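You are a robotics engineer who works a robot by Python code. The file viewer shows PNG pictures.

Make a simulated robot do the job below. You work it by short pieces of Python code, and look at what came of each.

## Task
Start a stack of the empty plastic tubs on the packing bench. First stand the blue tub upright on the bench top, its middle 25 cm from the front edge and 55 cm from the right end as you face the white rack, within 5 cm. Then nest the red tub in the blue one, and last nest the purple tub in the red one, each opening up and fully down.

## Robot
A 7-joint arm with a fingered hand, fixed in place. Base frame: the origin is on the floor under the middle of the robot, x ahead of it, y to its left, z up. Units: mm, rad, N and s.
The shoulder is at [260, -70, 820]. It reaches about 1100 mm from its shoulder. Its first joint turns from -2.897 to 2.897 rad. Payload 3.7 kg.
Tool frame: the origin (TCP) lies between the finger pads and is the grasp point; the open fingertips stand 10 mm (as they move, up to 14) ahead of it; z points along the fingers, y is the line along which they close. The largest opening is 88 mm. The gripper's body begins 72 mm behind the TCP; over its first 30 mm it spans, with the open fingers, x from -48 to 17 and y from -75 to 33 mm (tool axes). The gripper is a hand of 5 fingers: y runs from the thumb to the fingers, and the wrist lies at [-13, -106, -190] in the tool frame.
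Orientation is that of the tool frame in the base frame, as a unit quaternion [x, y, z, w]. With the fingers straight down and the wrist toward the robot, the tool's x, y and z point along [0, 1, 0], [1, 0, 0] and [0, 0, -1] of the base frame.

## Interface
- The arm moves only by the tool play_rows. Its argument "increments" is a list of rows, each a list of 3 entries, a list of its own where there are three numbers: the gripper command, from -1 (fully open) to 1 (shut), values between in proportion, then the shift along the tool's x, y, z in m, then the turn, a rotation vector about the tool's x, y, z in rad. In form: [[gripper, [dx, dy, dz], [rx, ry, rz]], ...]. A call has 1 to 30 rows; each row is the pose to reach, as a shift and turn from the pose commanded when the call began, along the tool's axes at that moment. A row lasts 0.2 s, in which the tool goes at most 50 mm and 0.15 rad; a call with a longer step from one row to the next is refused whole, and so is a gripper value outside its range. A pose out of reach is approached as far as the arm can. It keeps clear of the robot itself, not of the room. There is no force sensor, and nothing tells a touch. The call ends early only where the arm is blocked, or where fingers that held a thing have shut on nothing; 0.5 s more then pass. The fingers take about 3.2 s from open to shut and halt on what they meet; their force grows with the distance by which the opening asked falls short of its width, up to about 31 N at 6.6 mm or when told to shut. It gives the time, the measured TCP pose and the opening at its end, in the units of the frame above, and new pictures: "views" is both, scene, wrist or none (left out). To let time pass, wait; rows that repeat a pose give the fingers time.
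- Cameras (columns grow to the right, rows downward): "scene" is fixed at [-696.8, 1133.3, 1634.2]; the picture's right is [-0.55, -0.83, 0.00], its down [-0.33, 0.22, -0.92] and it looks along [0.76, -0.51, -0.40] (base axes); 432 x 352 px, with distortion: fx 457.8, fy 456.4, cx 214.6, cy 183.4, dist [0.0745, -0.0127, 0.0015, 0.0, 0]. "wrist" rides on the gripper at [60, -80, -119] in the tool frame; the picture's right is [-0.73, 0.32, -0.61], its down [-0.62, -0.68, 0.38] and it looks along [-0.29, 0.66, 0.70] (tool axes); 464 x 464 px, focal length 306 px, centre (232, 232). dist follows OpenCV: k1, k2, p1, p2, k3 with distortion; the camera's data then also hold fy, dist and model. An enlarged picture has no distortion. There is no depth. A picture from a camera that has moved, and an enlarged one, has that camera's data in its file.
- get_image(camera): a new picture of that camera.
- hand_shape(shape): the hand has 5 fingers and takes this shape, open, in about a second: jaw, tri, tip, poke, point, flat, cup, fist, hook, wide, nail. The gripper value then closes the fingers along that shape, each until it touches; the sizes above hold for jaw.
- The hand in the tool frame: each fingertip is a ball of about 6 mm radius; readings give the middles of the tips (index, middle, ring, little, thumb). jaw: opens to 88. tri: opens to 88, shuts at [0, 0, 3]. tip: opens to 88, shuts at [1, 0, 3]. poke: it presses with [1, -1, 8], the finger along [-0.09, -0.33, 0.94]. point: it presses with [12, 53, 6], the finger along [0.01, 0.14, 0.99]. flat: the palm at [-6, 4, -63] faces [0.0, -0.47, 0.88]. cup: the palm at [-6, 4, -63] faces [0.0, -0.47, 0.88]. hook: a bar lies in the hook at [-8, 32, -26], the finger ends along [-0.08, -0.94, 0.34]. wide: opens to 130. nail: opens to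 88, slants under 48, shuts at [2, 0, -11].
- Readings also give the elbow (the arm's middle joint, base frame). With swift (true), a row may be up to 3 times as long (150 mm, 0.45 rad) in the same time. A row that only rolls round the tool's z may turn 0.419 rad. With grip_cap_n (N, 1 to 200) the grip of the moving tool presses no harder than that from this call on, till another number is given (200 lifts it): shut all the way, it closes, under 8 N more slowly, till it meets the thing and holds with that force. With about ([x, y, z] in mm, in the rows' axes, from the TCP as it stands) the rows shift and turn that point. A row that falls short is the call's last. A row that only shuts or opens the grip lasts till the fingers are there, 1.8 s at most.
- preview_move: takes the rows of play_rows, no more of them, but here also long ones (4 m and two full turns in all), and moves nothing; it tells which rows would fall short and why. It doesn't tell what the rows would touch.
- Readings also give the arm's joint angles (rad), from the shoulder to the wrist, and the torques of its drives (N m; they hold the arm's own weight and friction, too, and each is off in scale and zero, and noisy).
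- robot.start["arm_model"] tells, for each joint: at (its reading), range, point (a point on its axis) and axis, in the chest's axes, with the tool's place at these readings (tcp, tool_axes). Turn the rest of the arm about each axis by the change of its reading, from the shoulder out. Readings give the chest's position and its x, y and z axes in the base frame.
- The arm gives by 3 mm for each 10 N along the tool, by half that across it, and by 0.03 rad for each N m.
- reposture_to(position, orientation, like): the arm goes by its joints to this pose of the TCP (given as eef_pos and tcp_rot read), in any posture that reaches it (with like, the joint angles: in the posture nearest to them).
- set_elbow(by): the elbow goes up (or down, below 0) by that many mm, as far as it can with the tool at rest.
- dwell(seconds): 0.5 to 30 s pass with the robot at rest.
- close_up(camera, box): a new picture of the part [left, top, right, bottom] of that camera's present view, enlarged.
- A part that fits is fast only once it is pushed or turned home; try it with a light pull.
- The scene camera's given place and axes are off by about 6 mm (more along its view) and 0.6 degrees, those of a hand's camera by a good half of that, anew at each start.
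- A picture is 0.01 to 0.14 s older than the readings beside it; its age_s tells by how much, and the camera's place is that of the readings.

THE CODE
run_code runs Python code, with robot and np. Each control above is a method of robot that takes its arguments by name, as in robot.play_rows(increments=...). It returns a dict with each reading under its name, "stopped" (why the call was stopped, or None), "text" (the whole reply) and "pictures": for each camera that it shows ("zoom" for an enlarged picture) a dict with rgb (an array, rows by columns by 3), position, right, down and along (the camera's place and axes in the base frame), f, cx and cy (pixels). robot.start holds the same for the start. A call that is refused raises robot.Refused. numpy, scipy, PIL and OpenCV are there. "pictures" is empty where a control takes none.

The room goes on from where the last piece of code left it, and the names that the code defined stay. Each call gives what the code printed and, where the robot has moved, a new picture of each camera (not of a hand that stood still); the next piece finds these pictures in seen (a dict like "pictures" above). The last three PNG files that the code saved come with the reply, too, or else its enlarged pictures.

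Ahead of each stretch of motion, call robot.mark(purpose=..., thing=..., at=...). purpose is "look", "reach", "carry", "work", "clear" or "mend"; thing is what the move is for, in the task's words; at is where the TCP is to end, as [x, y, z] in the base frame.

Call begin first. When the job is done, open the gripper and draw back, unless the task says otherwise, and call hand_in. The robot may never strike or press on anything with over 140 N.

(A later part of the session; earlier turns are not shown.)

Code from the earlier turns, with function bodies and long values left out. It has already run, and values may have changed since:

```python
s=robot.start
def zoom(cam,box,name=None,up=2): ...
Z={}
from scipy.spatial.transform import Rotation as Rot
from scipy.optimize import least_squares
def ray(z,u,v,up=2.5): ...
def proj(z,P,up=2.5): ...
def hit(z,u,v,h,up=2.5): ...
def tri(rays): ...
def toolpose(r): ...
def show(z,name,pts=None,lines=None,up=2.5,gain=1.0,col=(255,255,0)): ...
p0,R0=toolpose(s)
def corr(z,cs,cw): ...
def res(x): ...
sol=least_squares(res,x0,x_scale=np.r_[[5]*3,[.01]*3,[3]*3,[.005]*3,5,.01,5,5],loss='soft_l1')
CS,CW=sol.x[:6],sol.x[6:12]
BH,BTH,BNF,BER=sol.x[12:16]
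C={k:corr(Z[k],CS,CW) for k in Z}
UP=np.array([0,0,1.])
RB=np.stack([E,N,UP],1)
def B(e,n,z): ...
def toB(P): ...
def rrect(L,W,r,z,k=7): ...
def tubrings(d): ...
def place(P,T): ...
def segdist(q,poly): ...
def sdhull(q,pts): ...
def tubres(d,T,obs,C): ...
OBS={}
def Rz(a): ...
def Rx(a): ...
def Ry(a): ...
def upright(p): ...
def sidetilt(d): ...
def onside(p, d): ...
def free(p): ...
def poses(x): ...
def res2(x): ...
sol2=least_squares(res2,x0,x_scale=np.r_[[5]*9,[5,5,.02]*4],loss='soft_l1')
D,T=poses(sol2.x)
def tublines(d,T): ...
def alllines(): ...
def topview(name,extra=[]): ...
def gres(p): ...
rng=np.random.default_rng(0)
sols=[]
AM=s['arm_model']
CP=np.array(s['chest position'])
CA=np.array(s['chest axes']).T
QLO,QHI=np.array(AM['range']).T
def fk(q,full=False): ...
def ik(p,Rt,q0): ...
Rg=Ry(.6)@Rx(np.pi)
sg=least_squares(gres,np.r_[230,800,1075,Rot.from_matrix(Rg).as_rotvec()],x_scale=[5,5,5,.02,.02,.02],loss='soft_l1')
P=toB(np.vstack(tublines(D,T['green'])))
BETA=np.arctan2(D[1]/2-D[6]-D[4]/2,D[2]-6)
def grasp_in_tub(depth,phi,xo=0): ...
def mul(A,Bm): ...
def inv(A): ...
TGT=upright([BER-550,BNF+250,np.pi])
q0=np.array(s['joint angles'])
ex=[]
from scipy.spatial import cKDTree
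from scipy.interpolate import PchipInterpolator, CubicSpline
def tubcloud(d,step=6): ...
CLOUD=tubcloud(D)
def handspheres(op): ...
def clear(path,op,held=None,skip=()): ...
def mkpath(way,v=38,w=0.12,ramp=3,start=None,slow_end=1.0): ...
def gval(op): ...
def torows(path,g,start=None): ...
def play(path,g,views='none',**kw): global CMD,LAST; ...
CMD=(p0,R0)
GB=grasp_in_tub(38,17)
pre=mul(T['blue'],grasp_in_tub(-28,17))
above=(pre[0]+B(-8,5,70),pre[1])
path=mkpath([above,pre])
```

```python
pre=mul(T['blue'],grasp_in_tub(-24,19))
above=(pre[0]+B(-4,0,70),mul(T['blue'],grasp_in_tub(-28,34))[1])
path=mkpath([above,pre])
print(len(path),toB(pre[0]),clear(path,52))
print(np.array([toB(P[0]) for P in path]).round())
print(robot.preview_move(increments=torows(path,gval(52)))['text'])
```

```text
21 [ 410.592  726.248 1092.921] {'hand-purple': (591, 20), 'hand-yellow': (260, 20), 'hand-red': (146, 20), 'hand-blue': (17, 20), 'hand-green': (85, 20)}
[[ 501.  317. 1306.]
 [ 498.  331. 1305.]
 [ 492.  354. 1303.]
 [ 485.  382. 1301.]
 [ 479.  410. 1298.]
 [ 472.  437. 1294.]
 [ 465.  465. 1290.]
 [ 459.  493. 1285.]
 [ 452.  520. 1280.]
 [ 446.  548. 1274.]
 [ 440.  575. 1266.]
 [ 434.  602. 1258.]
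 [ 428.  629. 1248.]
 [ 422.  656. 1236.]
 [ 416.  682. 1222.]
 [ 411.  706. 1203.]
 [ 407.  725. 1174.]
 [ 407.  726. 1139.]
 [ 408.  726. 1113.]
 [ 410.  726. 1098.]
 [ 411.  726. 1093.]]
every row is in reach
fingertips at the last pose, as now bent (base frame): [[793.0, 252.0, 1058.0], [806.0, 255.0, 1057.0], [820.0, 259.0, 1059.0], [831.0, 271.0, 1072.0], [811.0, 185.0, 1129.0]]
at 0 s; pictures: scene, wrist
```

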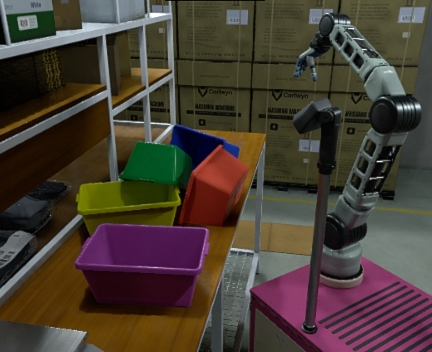

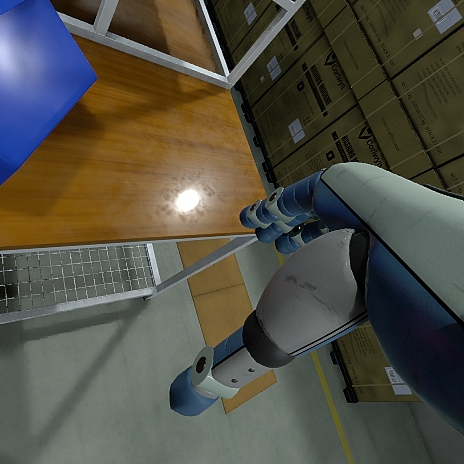

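```python
robot.mark(purpose='reach',thing='blue tub',at=mul(T['blue'],GB)[0].round().tolist())
r=play(path,gval(50))
def snap(name,cam,box=None):
    z=zoom(cam,box) if box is not None else robot.get_image(camera=cam)['pictures'][cam]
    z['kind']=cam;z['tool']=toolpose(LAST);z['tips']=np.array(LAST['fingertips']);Z[name]=z;C[name]=corr(z,CS,CW);return C[name]
def tipsnow(): return place(np.array(LAST['fingertips']),toolpose(LAST))
show(snap('wb1','wrist'),'a.png',tipsnow(),alllines(),gain=1.3)
show(snap('sb1','scene',[155,75,265,175]),'b.png',tipsnow(),gain=1.6)
```

```text
time_s: 5.3
eef_pos: [804.1, 220.1, 1094.4]
tcp_rot: [-0.089, 0.92, -0.38, 0.036]
grip_width: 49.3
shape: jaw
fingertips: [[5.2, 30.7, 3.0], [-8.5, 31.1, 2.5], [-22.9, 32.0, 0.5], [-36.1, 32.8, -9.8], [-0.4, -31.7, 3.7]]
joint angles: [-0.576, 0.447, -0.009, 1.025, -0.126, 1.721, -1.208]
joint torques: [-0.47, -26.18, -0.1, -8.52, -0.08, -0.08, 0.01]
elbow: [459.2, 59.3, 1222.9]
joints allow a turn about the tool's z of: [3.665, -0.349]
chest position: [260.0, 0.3, 818.2]
chest axes: [[1.0, 0.0, -0.0012], [0.0, 1.0, -0.0003], [0.0012, 0.0003, 1.0]]
err [-0.001 -0.689  1.479] [-0.148  0.026 -0.087]
at 5 s; pictures: scene, wrist, a.png, b.png
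```

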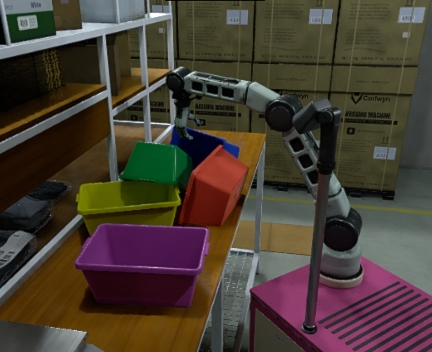

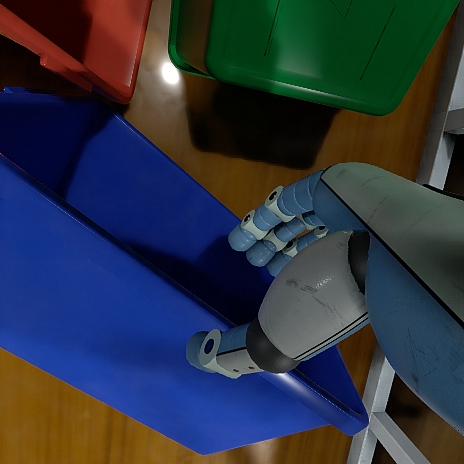

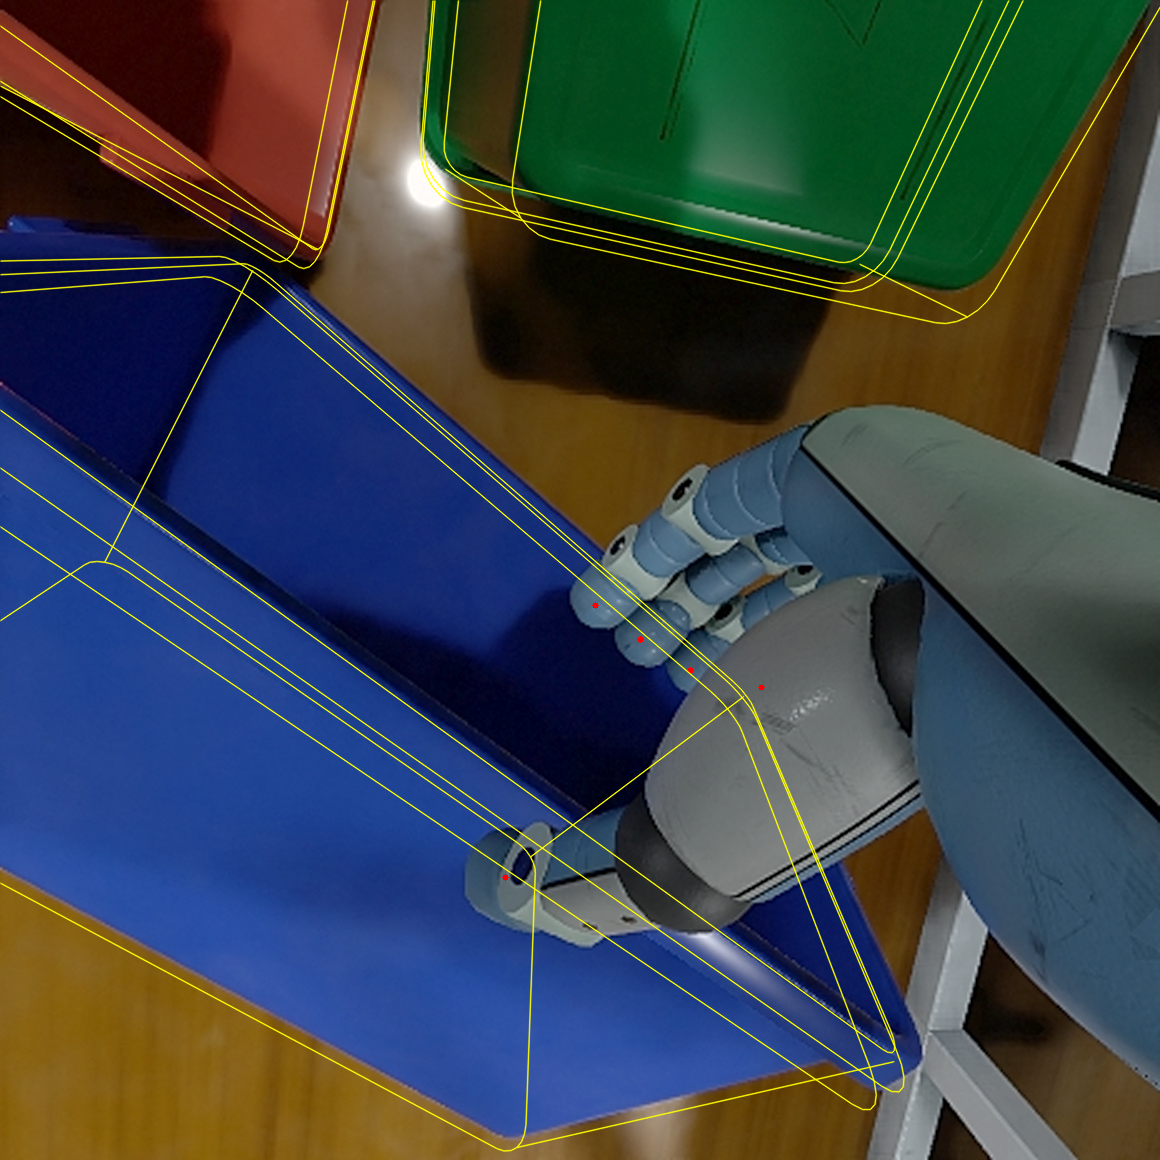

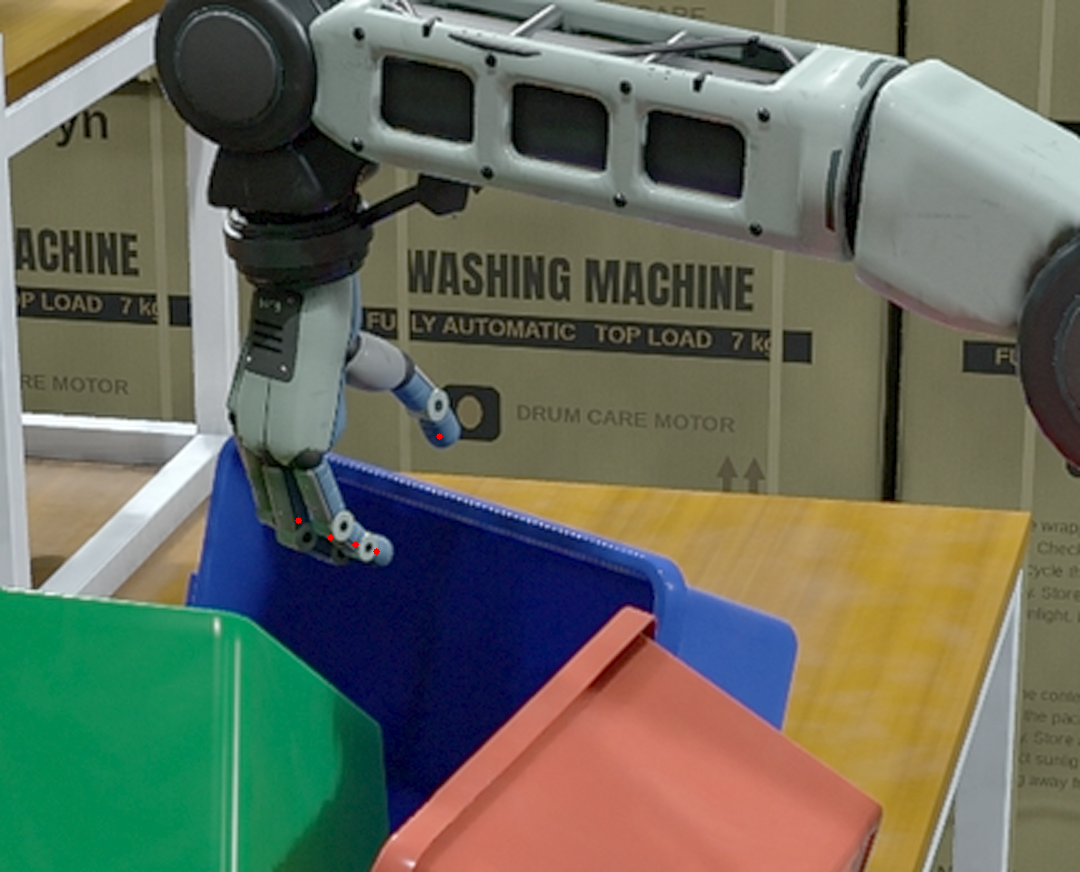

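```python
show(C['wb1'],'a.png',gain=1.9)
```

```text
at 5 s; pictures: a.png
```

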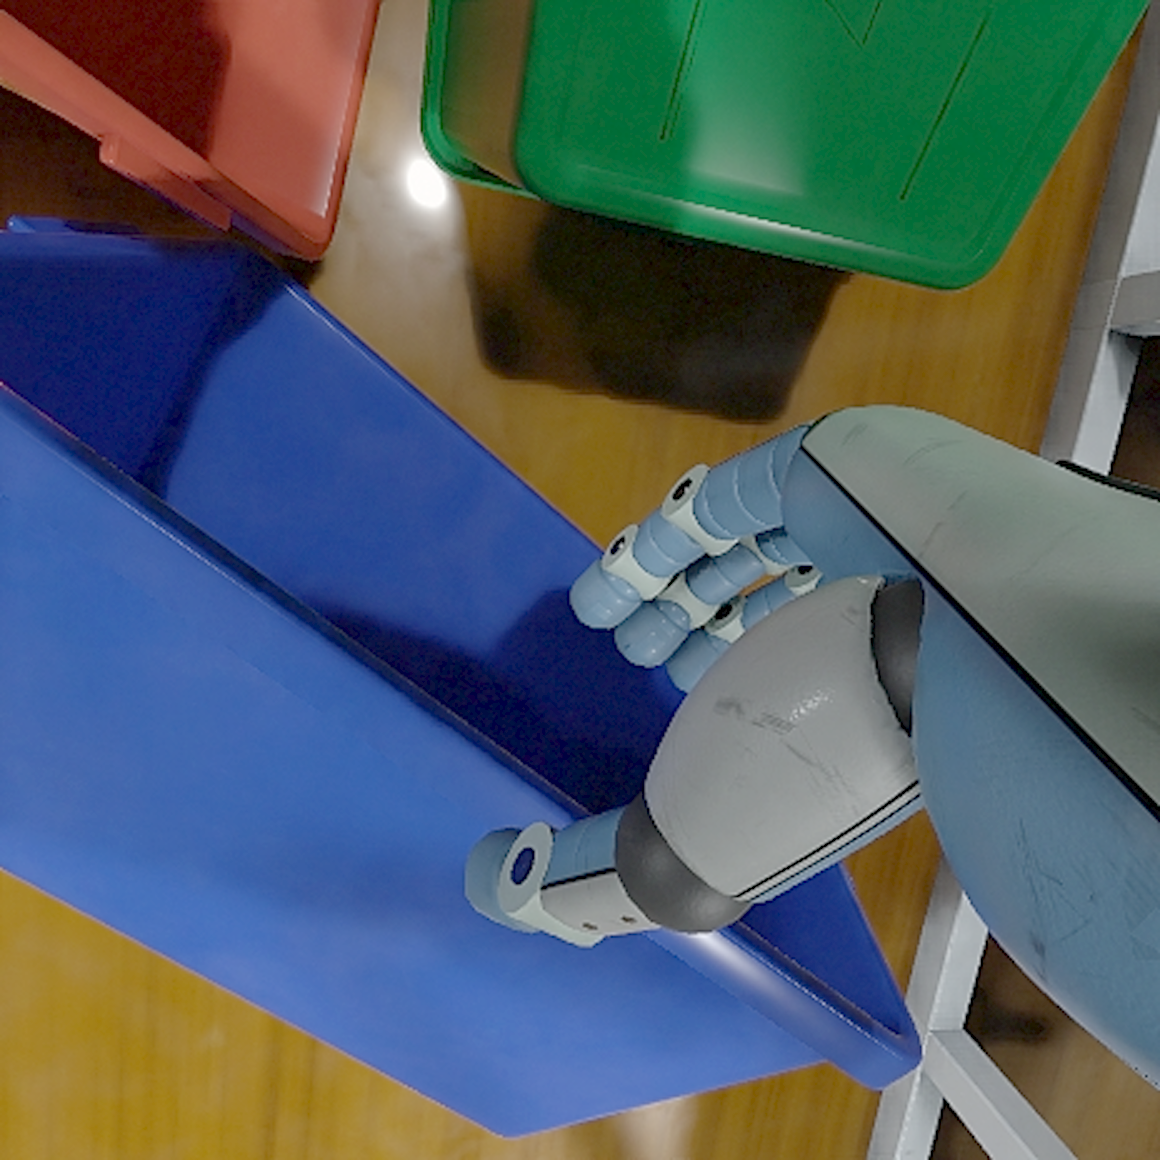

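```python
OBS['blue']+=[('wb1','body',[(0,868),(250,998),(490,1131),(510,1137),(650,1104),(820,1064)]),
 ('wb1','rim',[(875,1088),(905,1075),(921,1055),(912,1020),(846,868),(600,550),(450,418),(300,286),(200,239),(145,236),(0,231)]),
 ('wb1','inner',[(0,382),(300,601),(580,806),(870,1027),(895,1033)]),
 ('wb1','lip',[(70,536),(300,697),(680,961),(840,1072)])]
OBS['green']+=[('wb1','body',[(570,208),(750,250),(930,288),(985,275),(1060,158),(1140,20)]),('wb1','rim',[(422,100),(430,10),(433,160),(480,186)])]
OBS['red']+=[('wb1','rim',[(381,5),(355,130),(331,240),(312,260),(0,86),(95,137),(270,246)])]
OBS['red']=[o for o in OBS['red'] if o[1]!='bot']
tipobs=[('sb1',4,(442,434)),('sb1',0,(381,551))]
def resall(x):
    global BH
    out=list(res(x[:16]));BH=x[12]
    Cc={k:corr(Z[k],x[:6],x[6:12]) for k in Z}
    d,Tt=poses(x[16:37]);Tt['green']=free(x[37:43])
    for k in Tt: out+=list(np.array(tubres(d,Tt[k],OBS[k],Cc))/0.8)
    out.append((place(tubrings(d)['top'],Tt['green'])[:,2].min()-BH)/2)
    for k,i,q in tipobs: out+=list((proj(Cc[k],place(Z[k]['tips'][i],Z[k]['tool']))[0]-q)/4)
    return np.array(out)
xa=np.r_[sol.x,sol2.x,sg.x]
xs=np.r_[[5]*3,[.01]*3,[3]*3,[.005]*3,5,.01,5,5,[5]*9,[5,5,.02]*4,5,5,5,.02,.02,.02]
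sa=least_squares(resall,xa,x_scale=xs,loss='soft_l1',max_nfev=40)
x=sa.x;print(sa.cost,x[:3],np.degrees(x[3:6]),x[6:9],np.degrees(x[9:12]),x[12:16],np.degrees(x[13]));print(x[16:25]);print(x[25:37].reshape(-1,3)*[1,1,180/np.pi],x[37:]);print(np.round(sa.fun,1))
```

```text
50.53297651657366 [11.338 -0.565  3.715] [ 0.068  0.066 -0.219] [-3.398  0.67  -0.419] [-0.075 -0.086 -0.045] [ 887.821   -0.785  493.225 1096.84 ] -45.004750611056615
[305.543 204.666 134.045 244.454 143.422  13.451   5.67   19.056  15.385]
[[-337.491  665.291   96.487]
 [ -45.985  825.718  114.238]
 [ 136.097  509.553  172.99 ]
 [ 512.504  654.609 -123.574]] [ 194.779  774.429 1084.256    3.066   -0.013   -0.831]
[ 2.3 -0.1  0.4  0.1  0.1 -0.5 -1.4  0.3 -0.2 -0.3 -0.3 -0.2 -0.6 -0.6
 -0.2 -0.1  0.2 -0.6  0.7  0.6 -0.2  0.1 -0.2  0.3  0.6  1.2 -1.2 -0.2
  0.2  0.3  0.8 -0.6 -0.4  0.  -0.3  0.5 -0.6  0.   0.5 -0.1 -1.3 -0.4
  0.6  0.4  1.  -2.3  0.1  0.1 -0.3  0.1 -0.5  0.2 -0.2 -0.1 -0.1  0.6
  0.4 -0.4 -0.1  0.3  0.6 -1.   0.  -0.2 -0.7 -0.3  0.1  0.4 -0.6  0.3
  0.1  0.2  1.6  1.9  0.6  0.2  0.3 -0.8  0.4 -0.6 -0.4  0.3 -1.  -0.5
 -0.1  1.8  0.3  0.2 -0.1  1.   0.4  0.3  0.1  0.3  0.8 -0.4  0.9  0.1
 -0.7  0.   0.2 -1.1 -0.   0.7  0.9  0.4  0.5  0.3 -0.3  0.1  0.4  0.1
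 -0.9  0.3 -0.4 -0.3 -0.2  1.4 -0.5 -1.4 -0.6  0.   0.8 -0.7 -0.2  1.7
 -0.8 -0.2 -0.6  0.3  1.5 -0.1 -0.4 -0.4  0.3  2.7 -1.3 -1.6 -0.7  0.5
  1.   0.5 -0.3 -0.3 -0.3 -0.   0.3 -0.4  0.1 -1.1 -0.3 -1.1 -0.4 -0.1
  0.6  1.3 -0.2  0.  -0.6 -1.1 -0.5  1.5 -0.6 -0.8 -1.2  1.3 -0.7  0.5
 -0.3 -0.5  0.1 -1.5 -0.3  1.   0.6  2.1 -0.4 -0.1  0.1  0.   0.4  0.1
  1.4  1.   0.8  3.6 -0.5 -1.8 -0.8 -0.   0.3 -0.1  0.3  0.9 -0.5  0.1
  0.4 -1.1  0.2 -1.1 -0.7 -0.2  0.8 -0.8  0.8  1.1  0.8  0.2 -1.3 -2.
 -0.6 -0.3 -0.4 -0.8 -0.2 -0.4  0.7 -0.3  0.2 -0.1  0.4  0.6  0.1 -0.
 -0.3  1.  -1.   0.3 -1.5 -0.3]
at 5 s; pictures: none, as the robot has not moved
```

```python
CS,CW=x[:6],x[6:12];BH,BTH,BNF,BER=x[12:16]
D,T=poses(x[16:37]);T['green']=free(x[37:43])   # base-frame poses
T0=dict(T)
E=np.array([np.cos(BTH),np.sin(BTH),0]);N=np.array([-np.sin(BTH),np.cos(BTH),0]);RB=np.stack([E,N,UP],1)
C={k:corr(Z[k],CS,CW) for k in Z};CLOUD=tubcloud(D);BETA=np.arctan2(D[1]/2-D[6]-D[4]/2,D[2]-6)
TGT=upright([BER-550,BNF+250,np.pi])
GB=grasp_in_tub(38,17)
G=mul(T['blue'],GB)
path=mkpath([G],v=18,ramp=2)
print(len(path),clear(path,45))
robot.mark(purpose='reach',thing='blue tub',at=G[0].round().tolist())
gs=[gval(o) for o in np.interp(np.arange(len(path)),[0,2,len(path)-1],[50,50,30])]
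r=play(path+[G],gs+[1])
show(snap('wb2','wrist'),'a.png',tipsnow(),alllines(),gain=1.6)
show(snap('sb2','scene',[160,100,250,175]),'b.png',tipsnow(),tublines(D,T['blue']),gain=1.8)
```

```text
6 {'hand-purple': (593, 0), 'hand-yellow': (261, 0), 'hand-red': (147, 3), 'hand-blue': (11, 2), 'hand-green': (92, 0)}
time_s: 9.0
eef_pos: [810.6, 168.1, 1067.8]
tcp_rot: [-0.091, 0.91, -0.403, 0.038]
grip_width: 0.0
shape: jaw
fingertips: [[4.5, 1.3, 2.9], [-7.1, 2.0, 0.6], [-23.6, 1.9, 1.5], [-36.8, 4.2, -8.7], [-0.2, -6.8, 3.0]]
joint angles: [-0.527, 0.389, -0.024, 1.187, -0.168, 1.623, -1.271]
joint torques: [-1.29, -24.38, 0.56, -9.05, 0.23, -0.14, 0.19]
elbow: [450.8, 35.6, 1234.7]
joints allow a turn about the tool's z of: [4.014, -0.524]
chest position: [260.0, 0.2, 818.2]
chest axes: [[1.0, 0.0, -0.0012], [0.0, 1.0, -0.0002], [0.0012, 0.0002, 1.0]]
err [-1.272 -0.36   1.189] [ 0.492  0.106 -0.228]
at 9 s; pictures: scene, wrist, a.png, b.png
```

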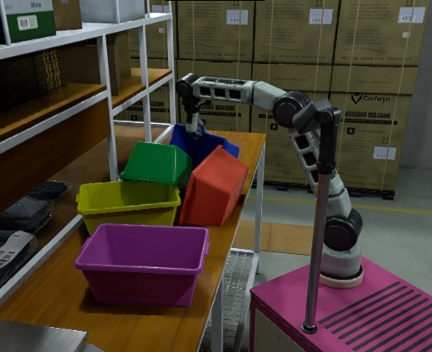

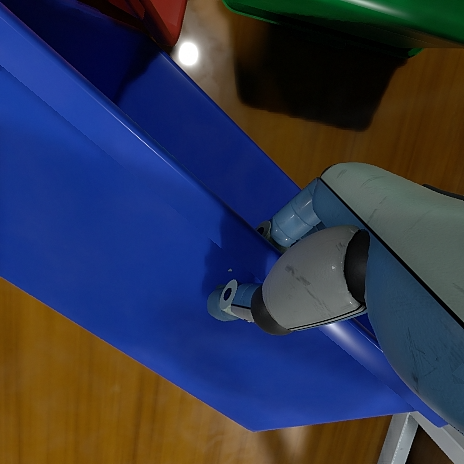

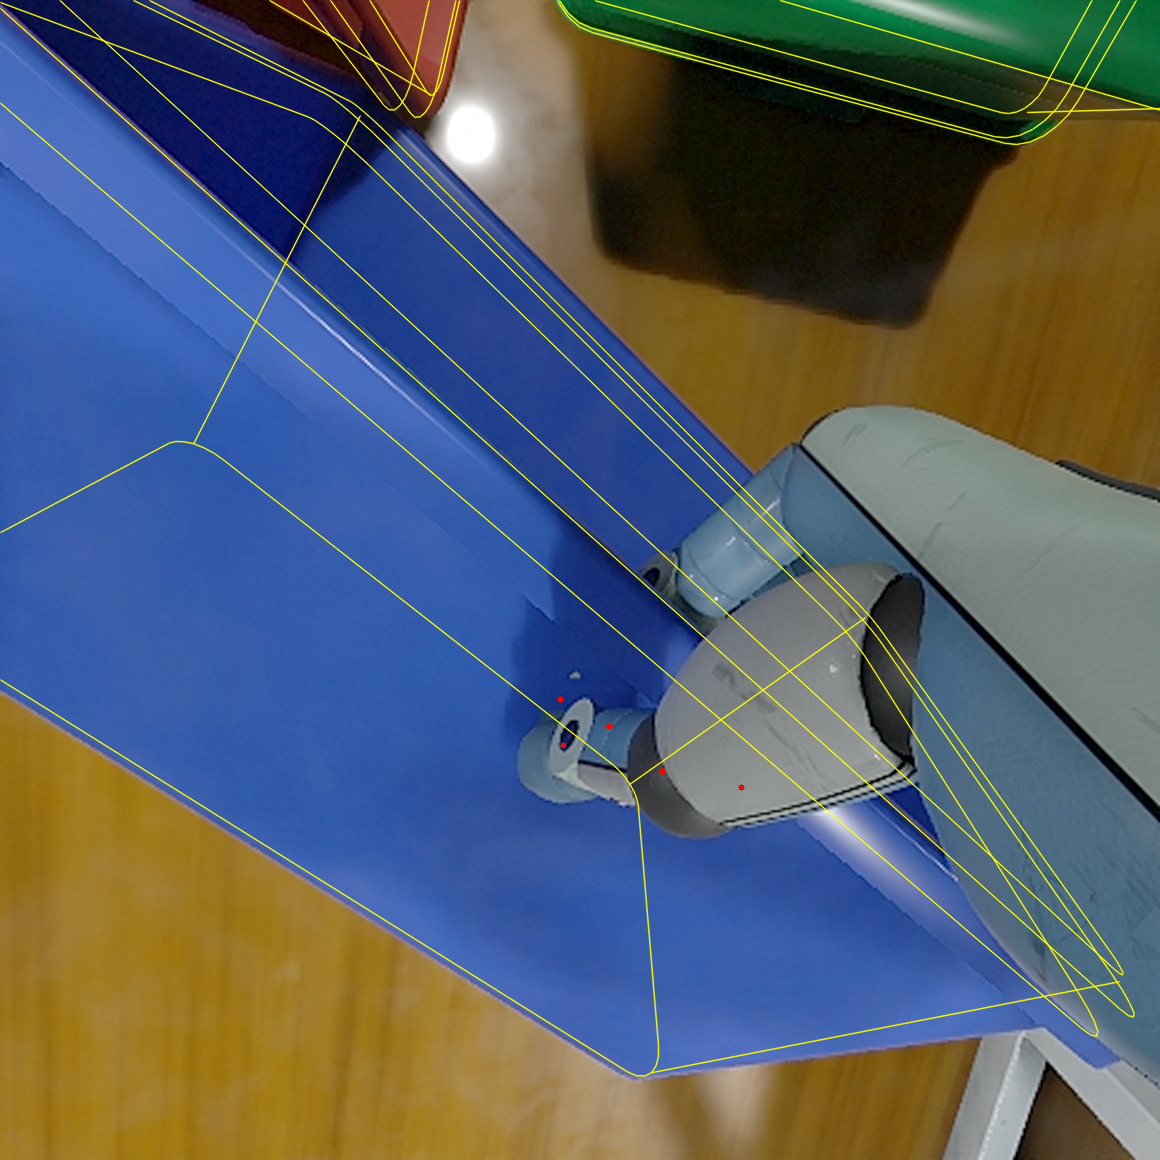

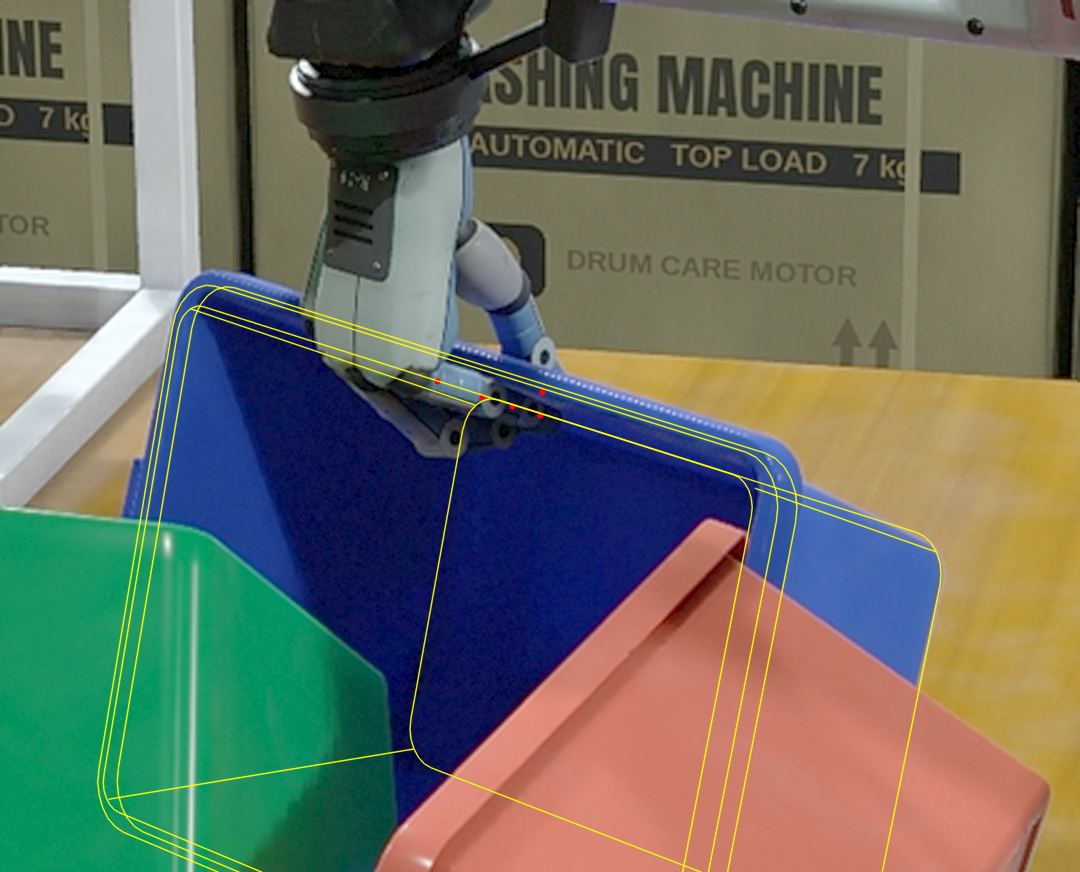

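```python
def fitpose(Tinit,obs,wts=None):
    def P(p): return mul(Tinit,(p[:3]+np.array([0,0,80.])-Rot.from_rotvec(p[3:]).apply([0,0,80.]),Rot.from_rotvec(p[3:]).as_matrix()))
    so=least_squares(lambda p:np.r_[tubres(D,P(p),obs,C),p[:3]/100,p[3:]],np.zeros(6),x_scale=[5,5,5,.02,.02,.02],loss='soft_l1')
    print('fit',so.x[:3],np.degrees(so.x[3:]),np.round(so.fun[:-6],1));return P(so.x)
def desc(Tt): 
    return toB(Tt[0]).round(1),np.round(Rot.from_matrix(RB.T@Tt[1]).as_euler('ZYX',degrees=True),1)
Tb=fitpose(T['blue'],[('wb2','body',[(0,692),(320,888),(620,1075),(640,1079),(850,1053),(1035,1028)]),('wb2','rim',[(1100,1067),(420,135),(600,320),(750,470),(170,0),(290,55)]),
('wb2','lip',[(0,163),(300,412),(540,610),(850,878),(1000,995)]),('wb2','top',[(0,5),(300,270),(560,505),(940,868)]),
('sb2','rim',[(230,272),(600,382),(770,437),(165,345),(145,450)]),('sb2','body',[(820,492),(920,530),(940,570),(920,675)])])
print(desc(T['blue']),desc(Tb));T['blue']=Tb
HELD=mul(inv(toolpose(LAST)),Tb);Gt=inv(HELD);print(Gt[0],GB[0],np.degrees(Rot.from_matrix(GB[1].T@Gt[1]).as_rotvec()))
def tubpose(e,n,z,yaw,tilt): return (B(e,n,BH+z),RB@Rz(np.radians(yaw))@Rx(np.radians(tilt)))
def toolfor(Tt): return mul(Tt,inv(HELD))
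e_,n_,z_=toB(Tb[0]);z_-=BH
way=[toolfor(tubpose(e_+30,n_+2,z_+22,-125,68)),toolfor(tubpose(565,700,95,-148,38)),toolfor(tubpose(549,740,50,-177,3)),toolfor(tubpose(547,743,25,-180,0))]
path=mkpath(way,v=28,w=0.10)
print(len(path),clear(path,0,HELD,skip=['blue']))
print(np.array([toB(P[0]) for P in path]).round())
print(robot.preview_move(increments=torows(path,1))['text'])
```

```text
fit [-1.89   3.396  0.959] [-2.765 -0.456  0.278] [ 1.1  0.1  0.3 -0.1 -0.1 -0.7 -0.1  0.9  0.8  1.6 -0.1 -1.5  2.   1.2
  0.2  1.8 -0.4 -1.2 -2.5 -2.3  2.3  0.2  0.2 -0.8  0.7  0.4 -2.1  0.8
  0.1  0.9]
(array([514.6, 653. , 956.2]), array([-123.8,    0. ,   75.3])) (array([514.3, 654.6, 956. ]), array([-124.1,   -0.4,   72.5]))
[  3.464  85.389 101.037] [ 0.    88.784 96.747] [ 3.258 -0.422 -0.192]
21 {'hand-purple': (627, 0), 'tub-purple': (999, 0), 'hand-yellow': (292, 0), 'tub-yellow': (999, 0), 'hand-red': (150, 0), 'tub-red': (2, 0), 'hand-green': (117, 0), 'tub-green': (50, 7), 'tub low': [1, 9, 21, 28, 31, 34, 37, 41, 45, 50, 53, 54, 55, 55, 55, 55, 53, 50, 38, 28, 25], 'tub nmax': 915}
[[ 459.  692. 1070.]
 [ 469.  691. 1079.]
 [ 486.  689. 1092.]
 [ 509.  690. 1101.]
 [ 524.  690. 1106.]
 [ 537.  691. 1109.]
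 [ 547.  692. 1111.]
 [ 556.  693. 1113.]
 [ 562.  694. 1114.]
 [ 565.  694. 1115.]
 [ 564.  693. 1114.]
 [ 564.  690. 1110.]
 [ 563.  687. 1104.]
 [ 561.  682. 1097.]
 [ 559.  677. 1088.]
 [ 557.  672. 1078.]
 [ 555.  666. 1066.]
 [ 551.  661. 1051.]
 [ 547.  659. 1031.]
 [ 544.  658. 1018.]
 [ 544.  658. 1014.]]
every row is in reach
fingertips at the last pose, as now bent (base frame): [[846.0, 85.0, 1013.0], [855.0, 77.0, 1015.0], [866.0, 65.0, 1015.0], [874.0, 54.0, 1025.0], [845.0, 77.0, 1010.0]]
at 9 s; pictures: scene, wrist
```

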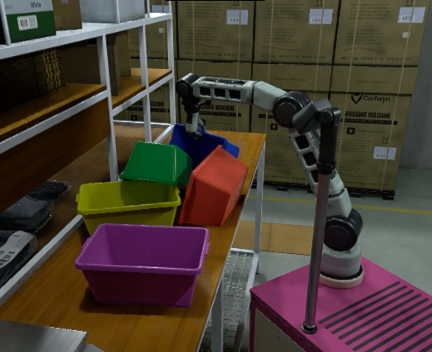

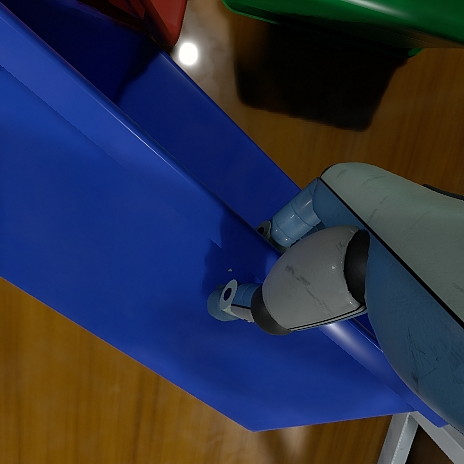

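```python
def gaps(path,held,k):
    tr=cKDTree(place(CLOUD,T[k]));return [round(min(150,tr.query(place(CLOUD,mul(P,held)),distance_upper_bound=150)[0].min())) for P in path]
way=[toolfor(tubpose(e_+32,n_+6,z_+22,-125,69)),toolfor(tubpose(560,700,100,-148,38)),toolfor(tubpose(549,740,60,-177,3)),toolfor(tubpose(547,743,40,-180,0))]
path=mkpath(way,v=26,w=0.095)
print(len(path),gaps(path,HELD,'red'),gaps(path,HELD,'green'))
```

```text
22 [2, 7, 18, 29, 43, 57, 71, 85, 97, 109, 117, 121, 124, 127, 126, 123, 119, 116, 113, 109, 105, 103] [67, 74, 84, 84, 75, 65, 57, 49, 46, 47, 51, 54, 58, 63, 68, 75, 82, 89, 95, 95, 91, 89]
at 9 s; pictures: none, as the robot has not moved
```

```python
robot.mark(purpose='carry',thing='blue tub',at=toolfor(TGT)[0].round().tolist())
r=play(path,1)
T['blue']=mul(toolpose(LAST),HELD)
show(snap('wb3','wrist'),'a.png',None,tublines(D,T['blue']),gain=1.6)
show(snap('sb3','scene',[165,100,275,190]),'b.png',tipsnow(),tublines(D,T['blue']),gain=1.8)
```

```text
time_s: 13.9
eef_pos: [847.7, 79.2, 1031.0]
tcp_rot: [0.375, 0.902, 0.197, 0.083]
grip_width: 0.0
shape: jaw
fingertips: [[5.2, 4.4, 4.7], [-8.8, 2.2, 1.7], [-21.8, -0.4, -0.8], [-33.8, -0.8, -11.1], [0.8, -5.0, 1.9]]
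joint angles: [-0.037, 0.068, 0.0, 1.902, 1.272, 0.674, -1.609]
joint torques: [-1.28, -16.33, 0.45, -10.42, 0.84, -0.17, -0.01]
elbow: [333.8, -68.3, 1284.1]
joints allow a turn about the tool's z of: [0.524, -3.142]
chest position: [259.9, -0.2, 818.2]
chest axes: [[1.0, 0.0, -0.0011], [0.0, 1.0, 0.0002], [0.0011, -0.0002, 1.0]]
err [-0.178 -2.149  2.142] [0.082 0.253 0.286]
at 14 s; pictures: scene, wrist, a.png, b.png
```

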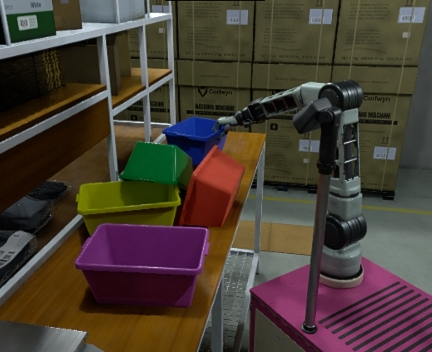

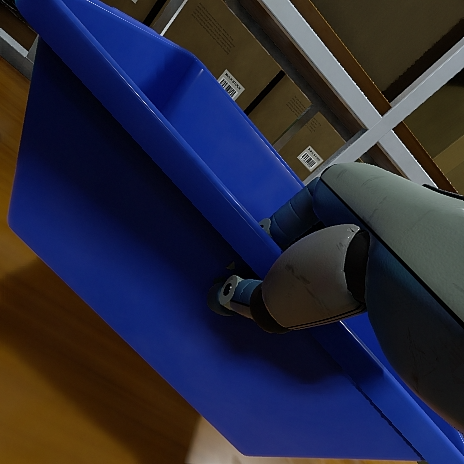

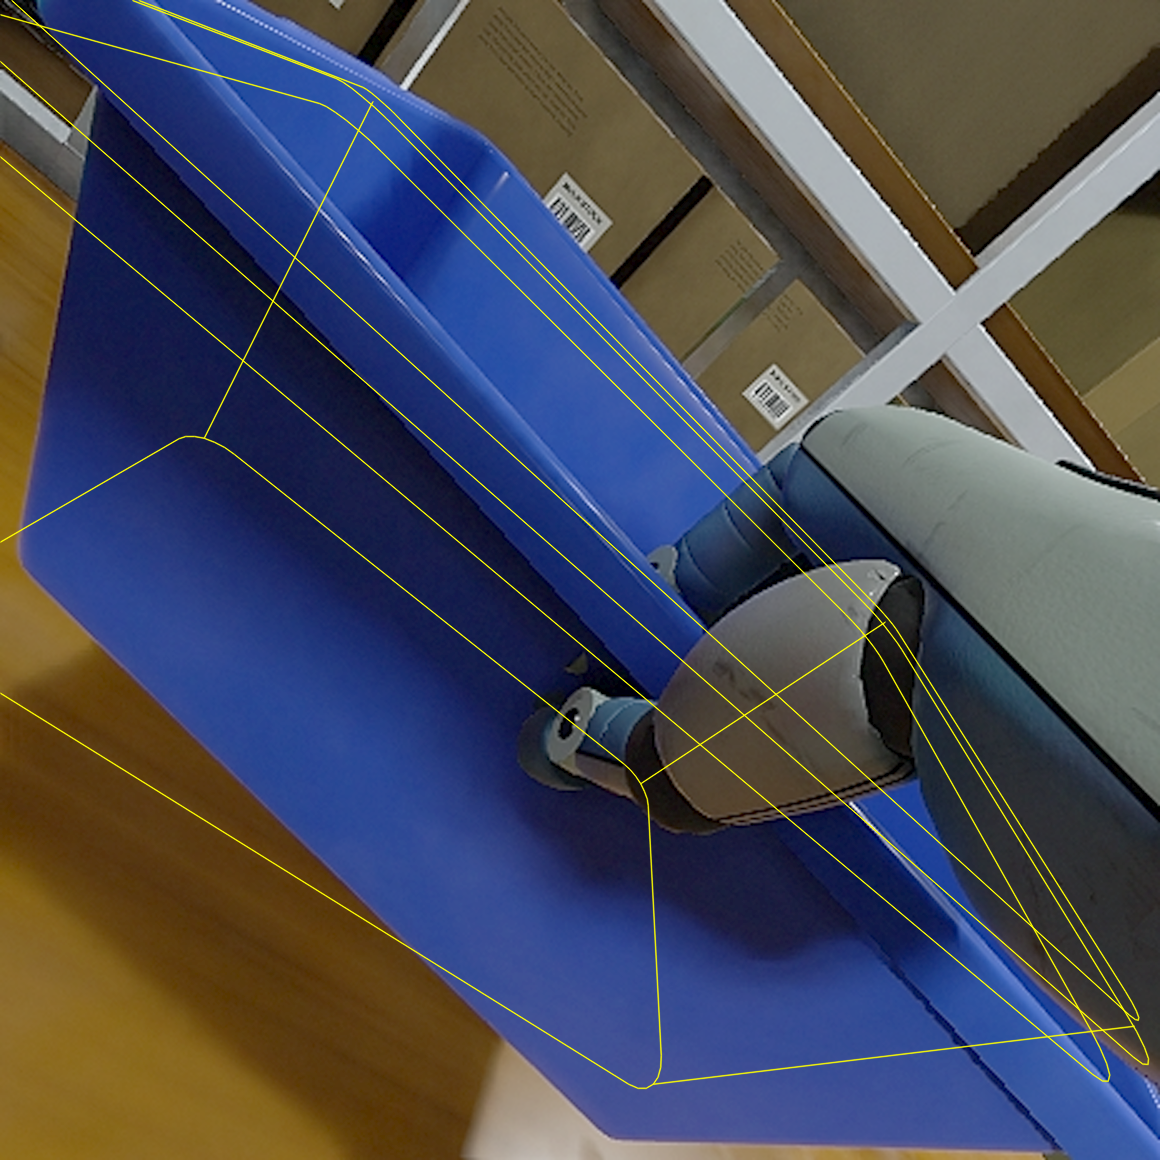

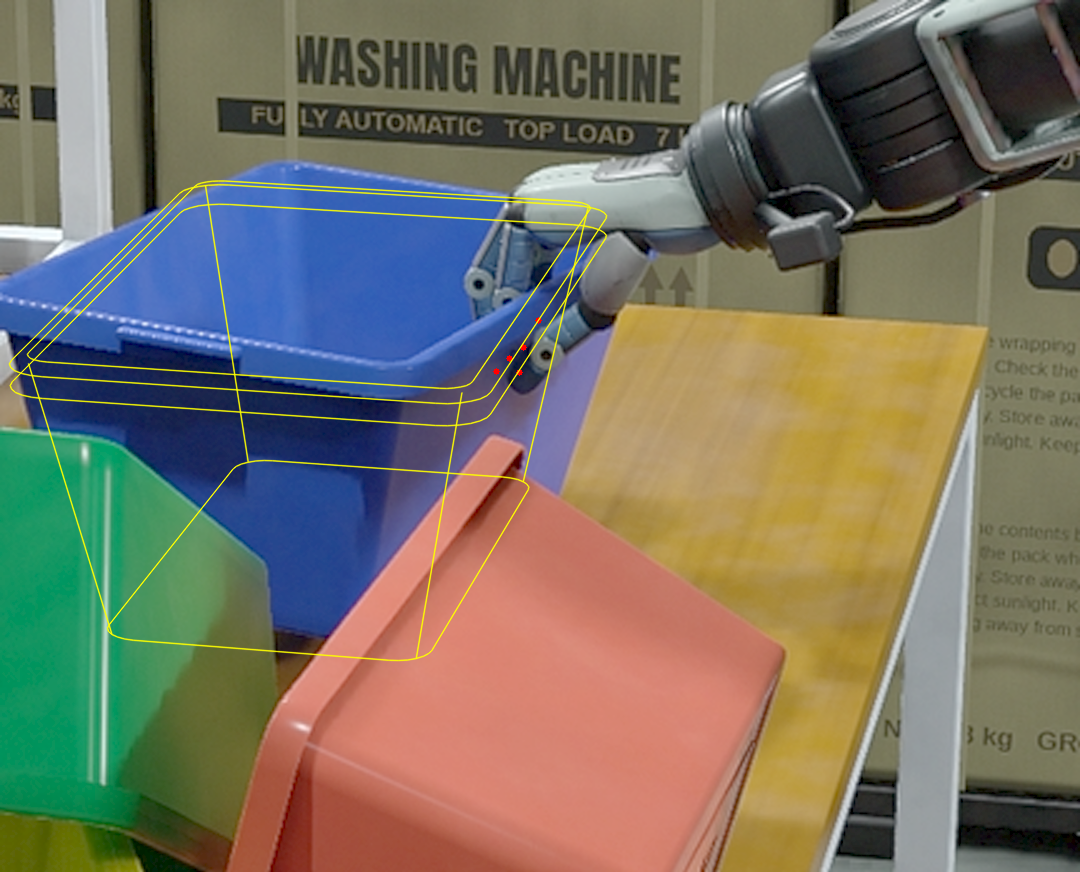

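```python
Tb=fitpose(T['blue'],[('wb3','body',[(97,95),(60,310),(20,530),(24,570),(200,742),(420,957),(600,1133),(625,1140),(830,1145),(1040,1150)]),
('wb3','rim',[(245,3),(380,72),(475,127),(510,160),(620,292),(755,460),(42,20),(80,72)]),('wb3','lip',[(200,205),(420,440),(620,660),(900,985),(1040,1133)]),
('sb3','rim',[(290,161),(400,174),(500,191),(240,174),(100,235),(20,270)]),('sb3','body',[(620,312),(564,488),(290,632),(320,636),(10,345),(30,425)]),('sb3','lip',[(60,342),(300,388),(420,397),(480,365)])])
print(desc(Tb));T['blue']=Tb
HELD=mul(inv(toolpose(LAST)),Tb);Gt=inv(HELD);print(Gt[0],GB[0],np.degrees(Rot.from_matrix(GB[1].T@Gt[1]).as_rotvec()))
show(snap('h2','scene',[150,115,275,235]),'a.png',None,sum([tublines(D,T[k]) for k in ['red','green','yellow']],[]),gain=1.5)
show(C['sb3'],'b.png',tipsnow(),tublines(D,T['blue']),gain=1.8)
show(snap('red2','scene',[168,140,268,232]),'c.png',gain=1.4)
```

```text
fit [-14.606  -0.873   4.576] [ -2.779  -2.549 -11.05 ] [-0.5 -0.2  0.9  1.1  0.4  1.   1.6 -0.7 -2.  -3.  -1.2  0.4 -0.3 -0.4
 -0.6 -1.8 -0.3  0.1  0.4 -0.8 -0.6  3.1  2.   0.4  2.   1.6  0.3  1.1
  1.5  0.3  1.2 -0.7 -1.6  0.   0.1 -0.5  0.7 -0.4  0.6]
(array([557.9, 745.7, 934.5]), array([168.8,  -3.1,  -2.4]))
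[  2.094  87.32  100.235] [ 0.    88.784 96.747] [  5.981   2.215 -11.236]
at 14 s; pictures: a.png, b.png, c.png
```

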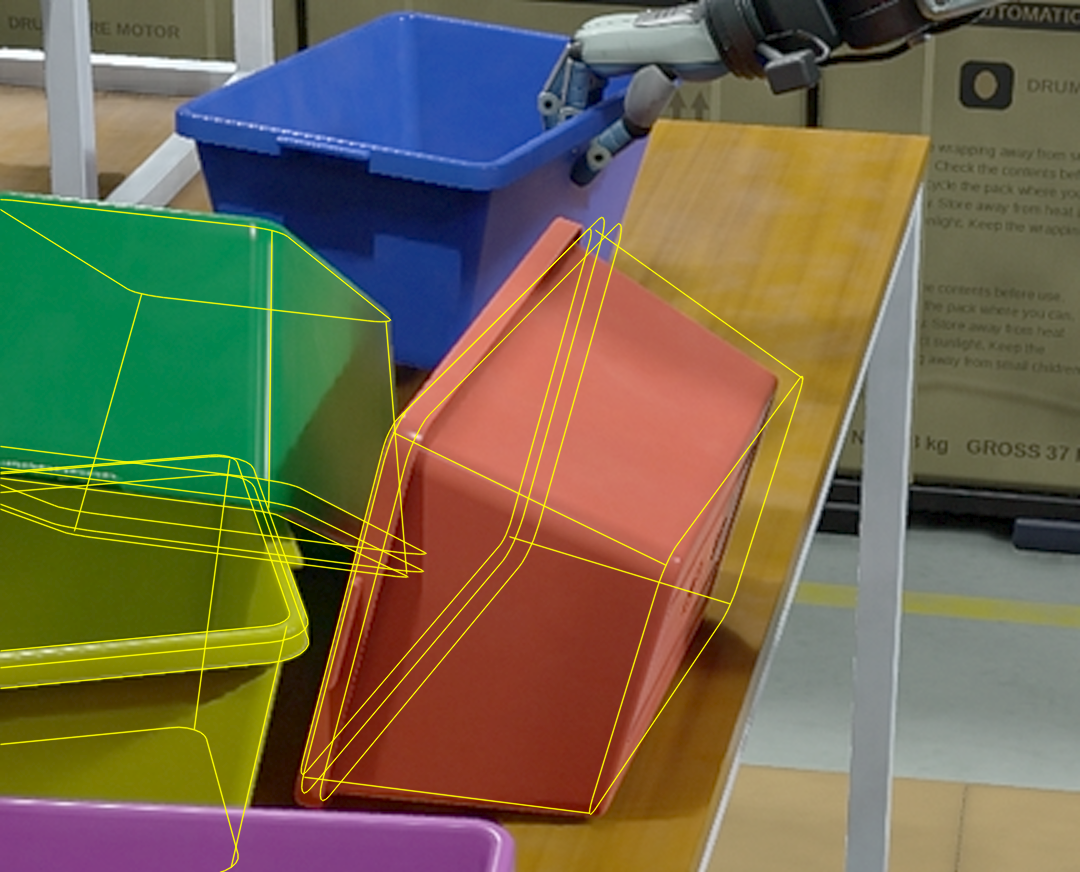

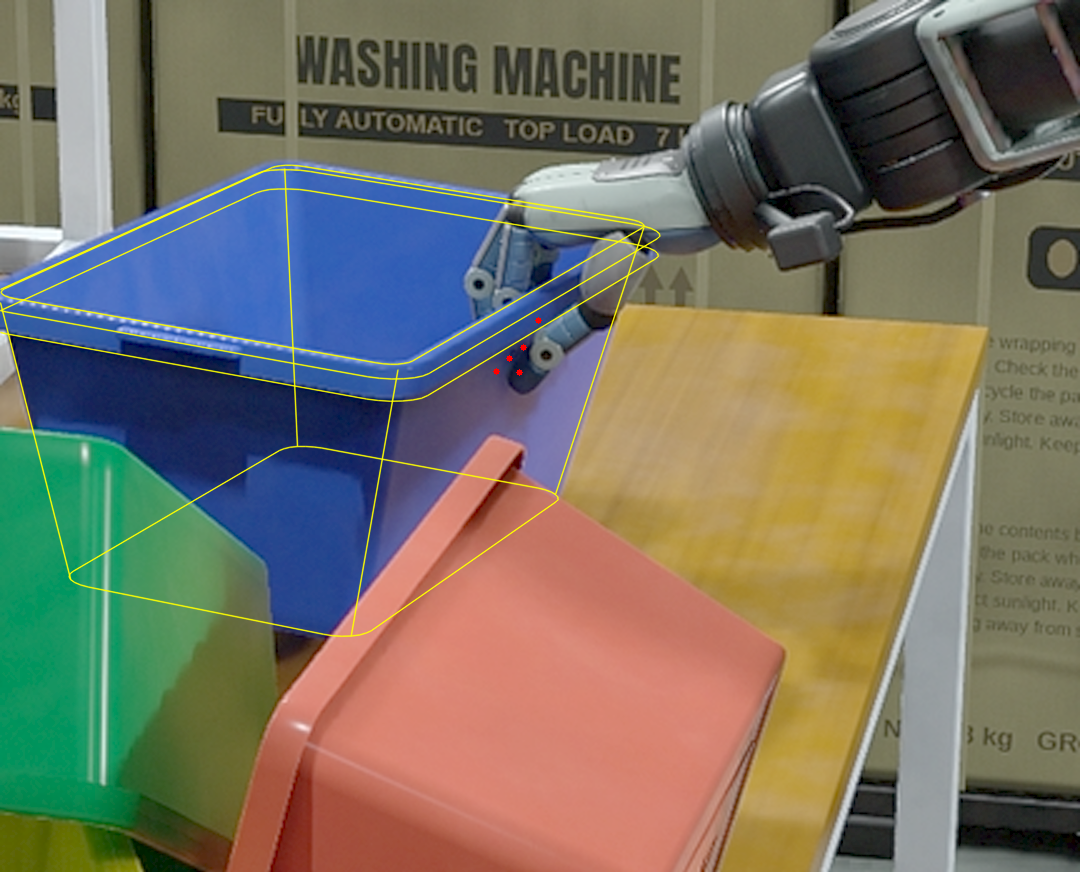

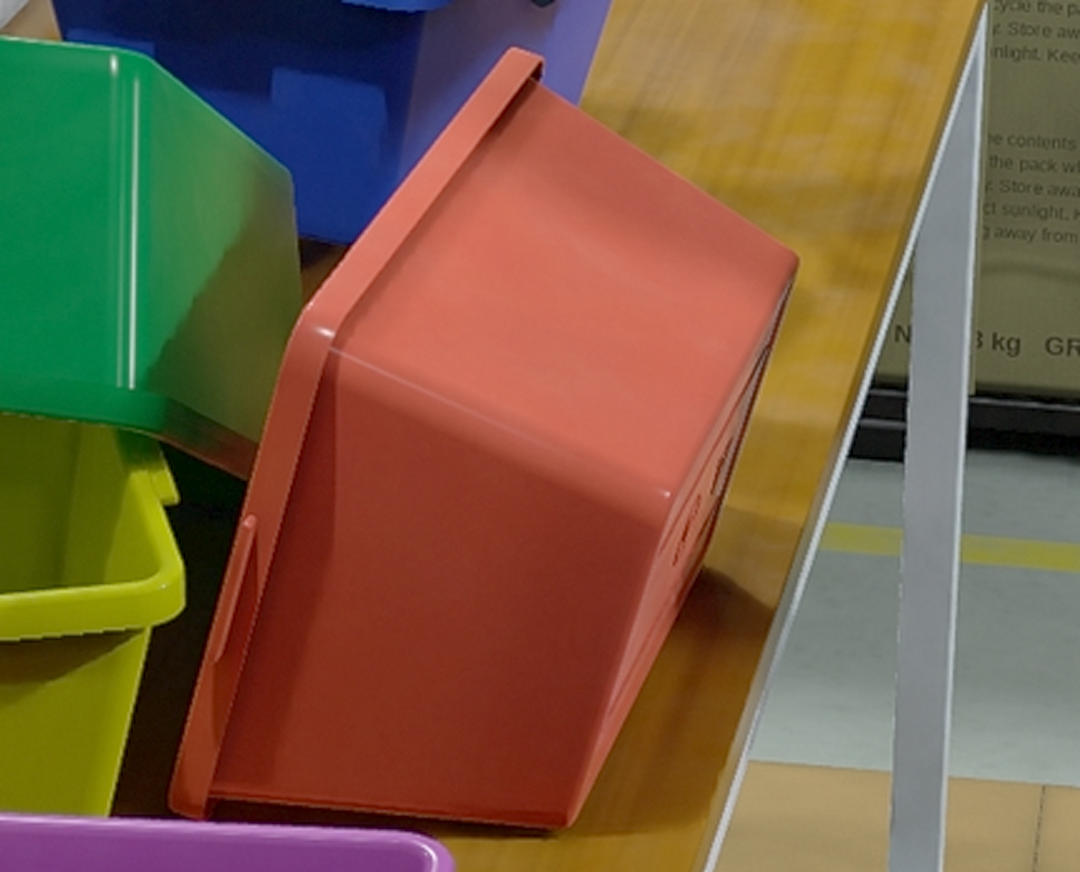

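```python
ERR=toolpose(LAST)[0]-CMD[0]
def comp(P): return (P[0]-ERR,P[1])
et,nt=BER-550,BNF+250
path=mkpath([comp(toolfor(tubpose(et,nt,14,180,0))),comp(toolfor(tubpose(et,nt,-1,180,0)))],v=12,w=0.06,ramp=2,slow_end=1.5)
print(len(path),clear(path,0,HELD,skip=['blue']))
pv=robot.preview_move(increments=torows(path,1))['text'];print(pv)
if pv.startswith('every'):
    robot.mark(purpose='carry',thing='blue tub',at=path[-1][0].round().tolist())
    r=play(path,1)
    T['blue']=mul(toolpose(LAST),HELD);print(desc(T['blue']))
    show(snap('wb4','wrist'),'a.png',None,tublines(D,T['blue']),gain=1.8)
    show(snap('sb4','scene',[155,100,265,190]),'b.png',tipsnow(),tublines(D,T['blue']),gain=1.8)
```

```text
8 {'hand-purple': (685, 0), 'tub-purple': (999, 0), 'hand-yellow': (415, 0), 'tub-yellow': (999, 0), 'hand-red': (172, 0), 'tub-red': (96, 7), 'hand-green': (231, 6), 'tub-green': (84, 5), 'tub low': [35, 33, 29, 23, 13, 4, -1, -3], 'tub nmax': 866}
every row is in reach
fingertips at the last pose, as now bent (base frame): [[849.0, 87.0, 984.0], [858.0, 77.0, 985.0], [868.0, 67.0, 987.0], [876.0, 56.0, 998.0], [847.0, 77.0, 982.0]]
time_s: 15.7
eef_pos: [850.6, 79.6, 986.8]
tcp_rot: [0.282, 0.94, 0.175, 0.078]
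grip_width: 0.0
shape: jaw
fingertips: [[5.2, 4.4, 4.7], [-8.8, 2.2, 1.7], [-23.4, -0.3, -0.1], [-33.8, -0.8, -11.1], [0.8, -5.0, 1.9]]
joint angles: [-0.012, 0.15, 0.002, 1.89, 1.25, 0.813, -1.785]
joint torques: [-0.33, -16.72, 0.52, -8.43, 0.47, -0.13, 0.02]
elbow: [370.4, -67.3, 1274.3]
joints allow a turn about the tool's z of: [0.698, -2.967]
chest position: [259.9, -0.2, 818.2]
chest axes: [[1.0, 0.0, -0.0011], [0.0, 1.0, 0.0003], [0.0011, -0.0003, 1.0]]
err [ 0.2   -0.258  1.886] [-0.168 -0.037  0.037]
(array([547.3, 745.4, 886.8]), array([180. ,  -0. ,  -0.2]))
at 16 s; pictures: scene, wrist, a.png, b.png
```

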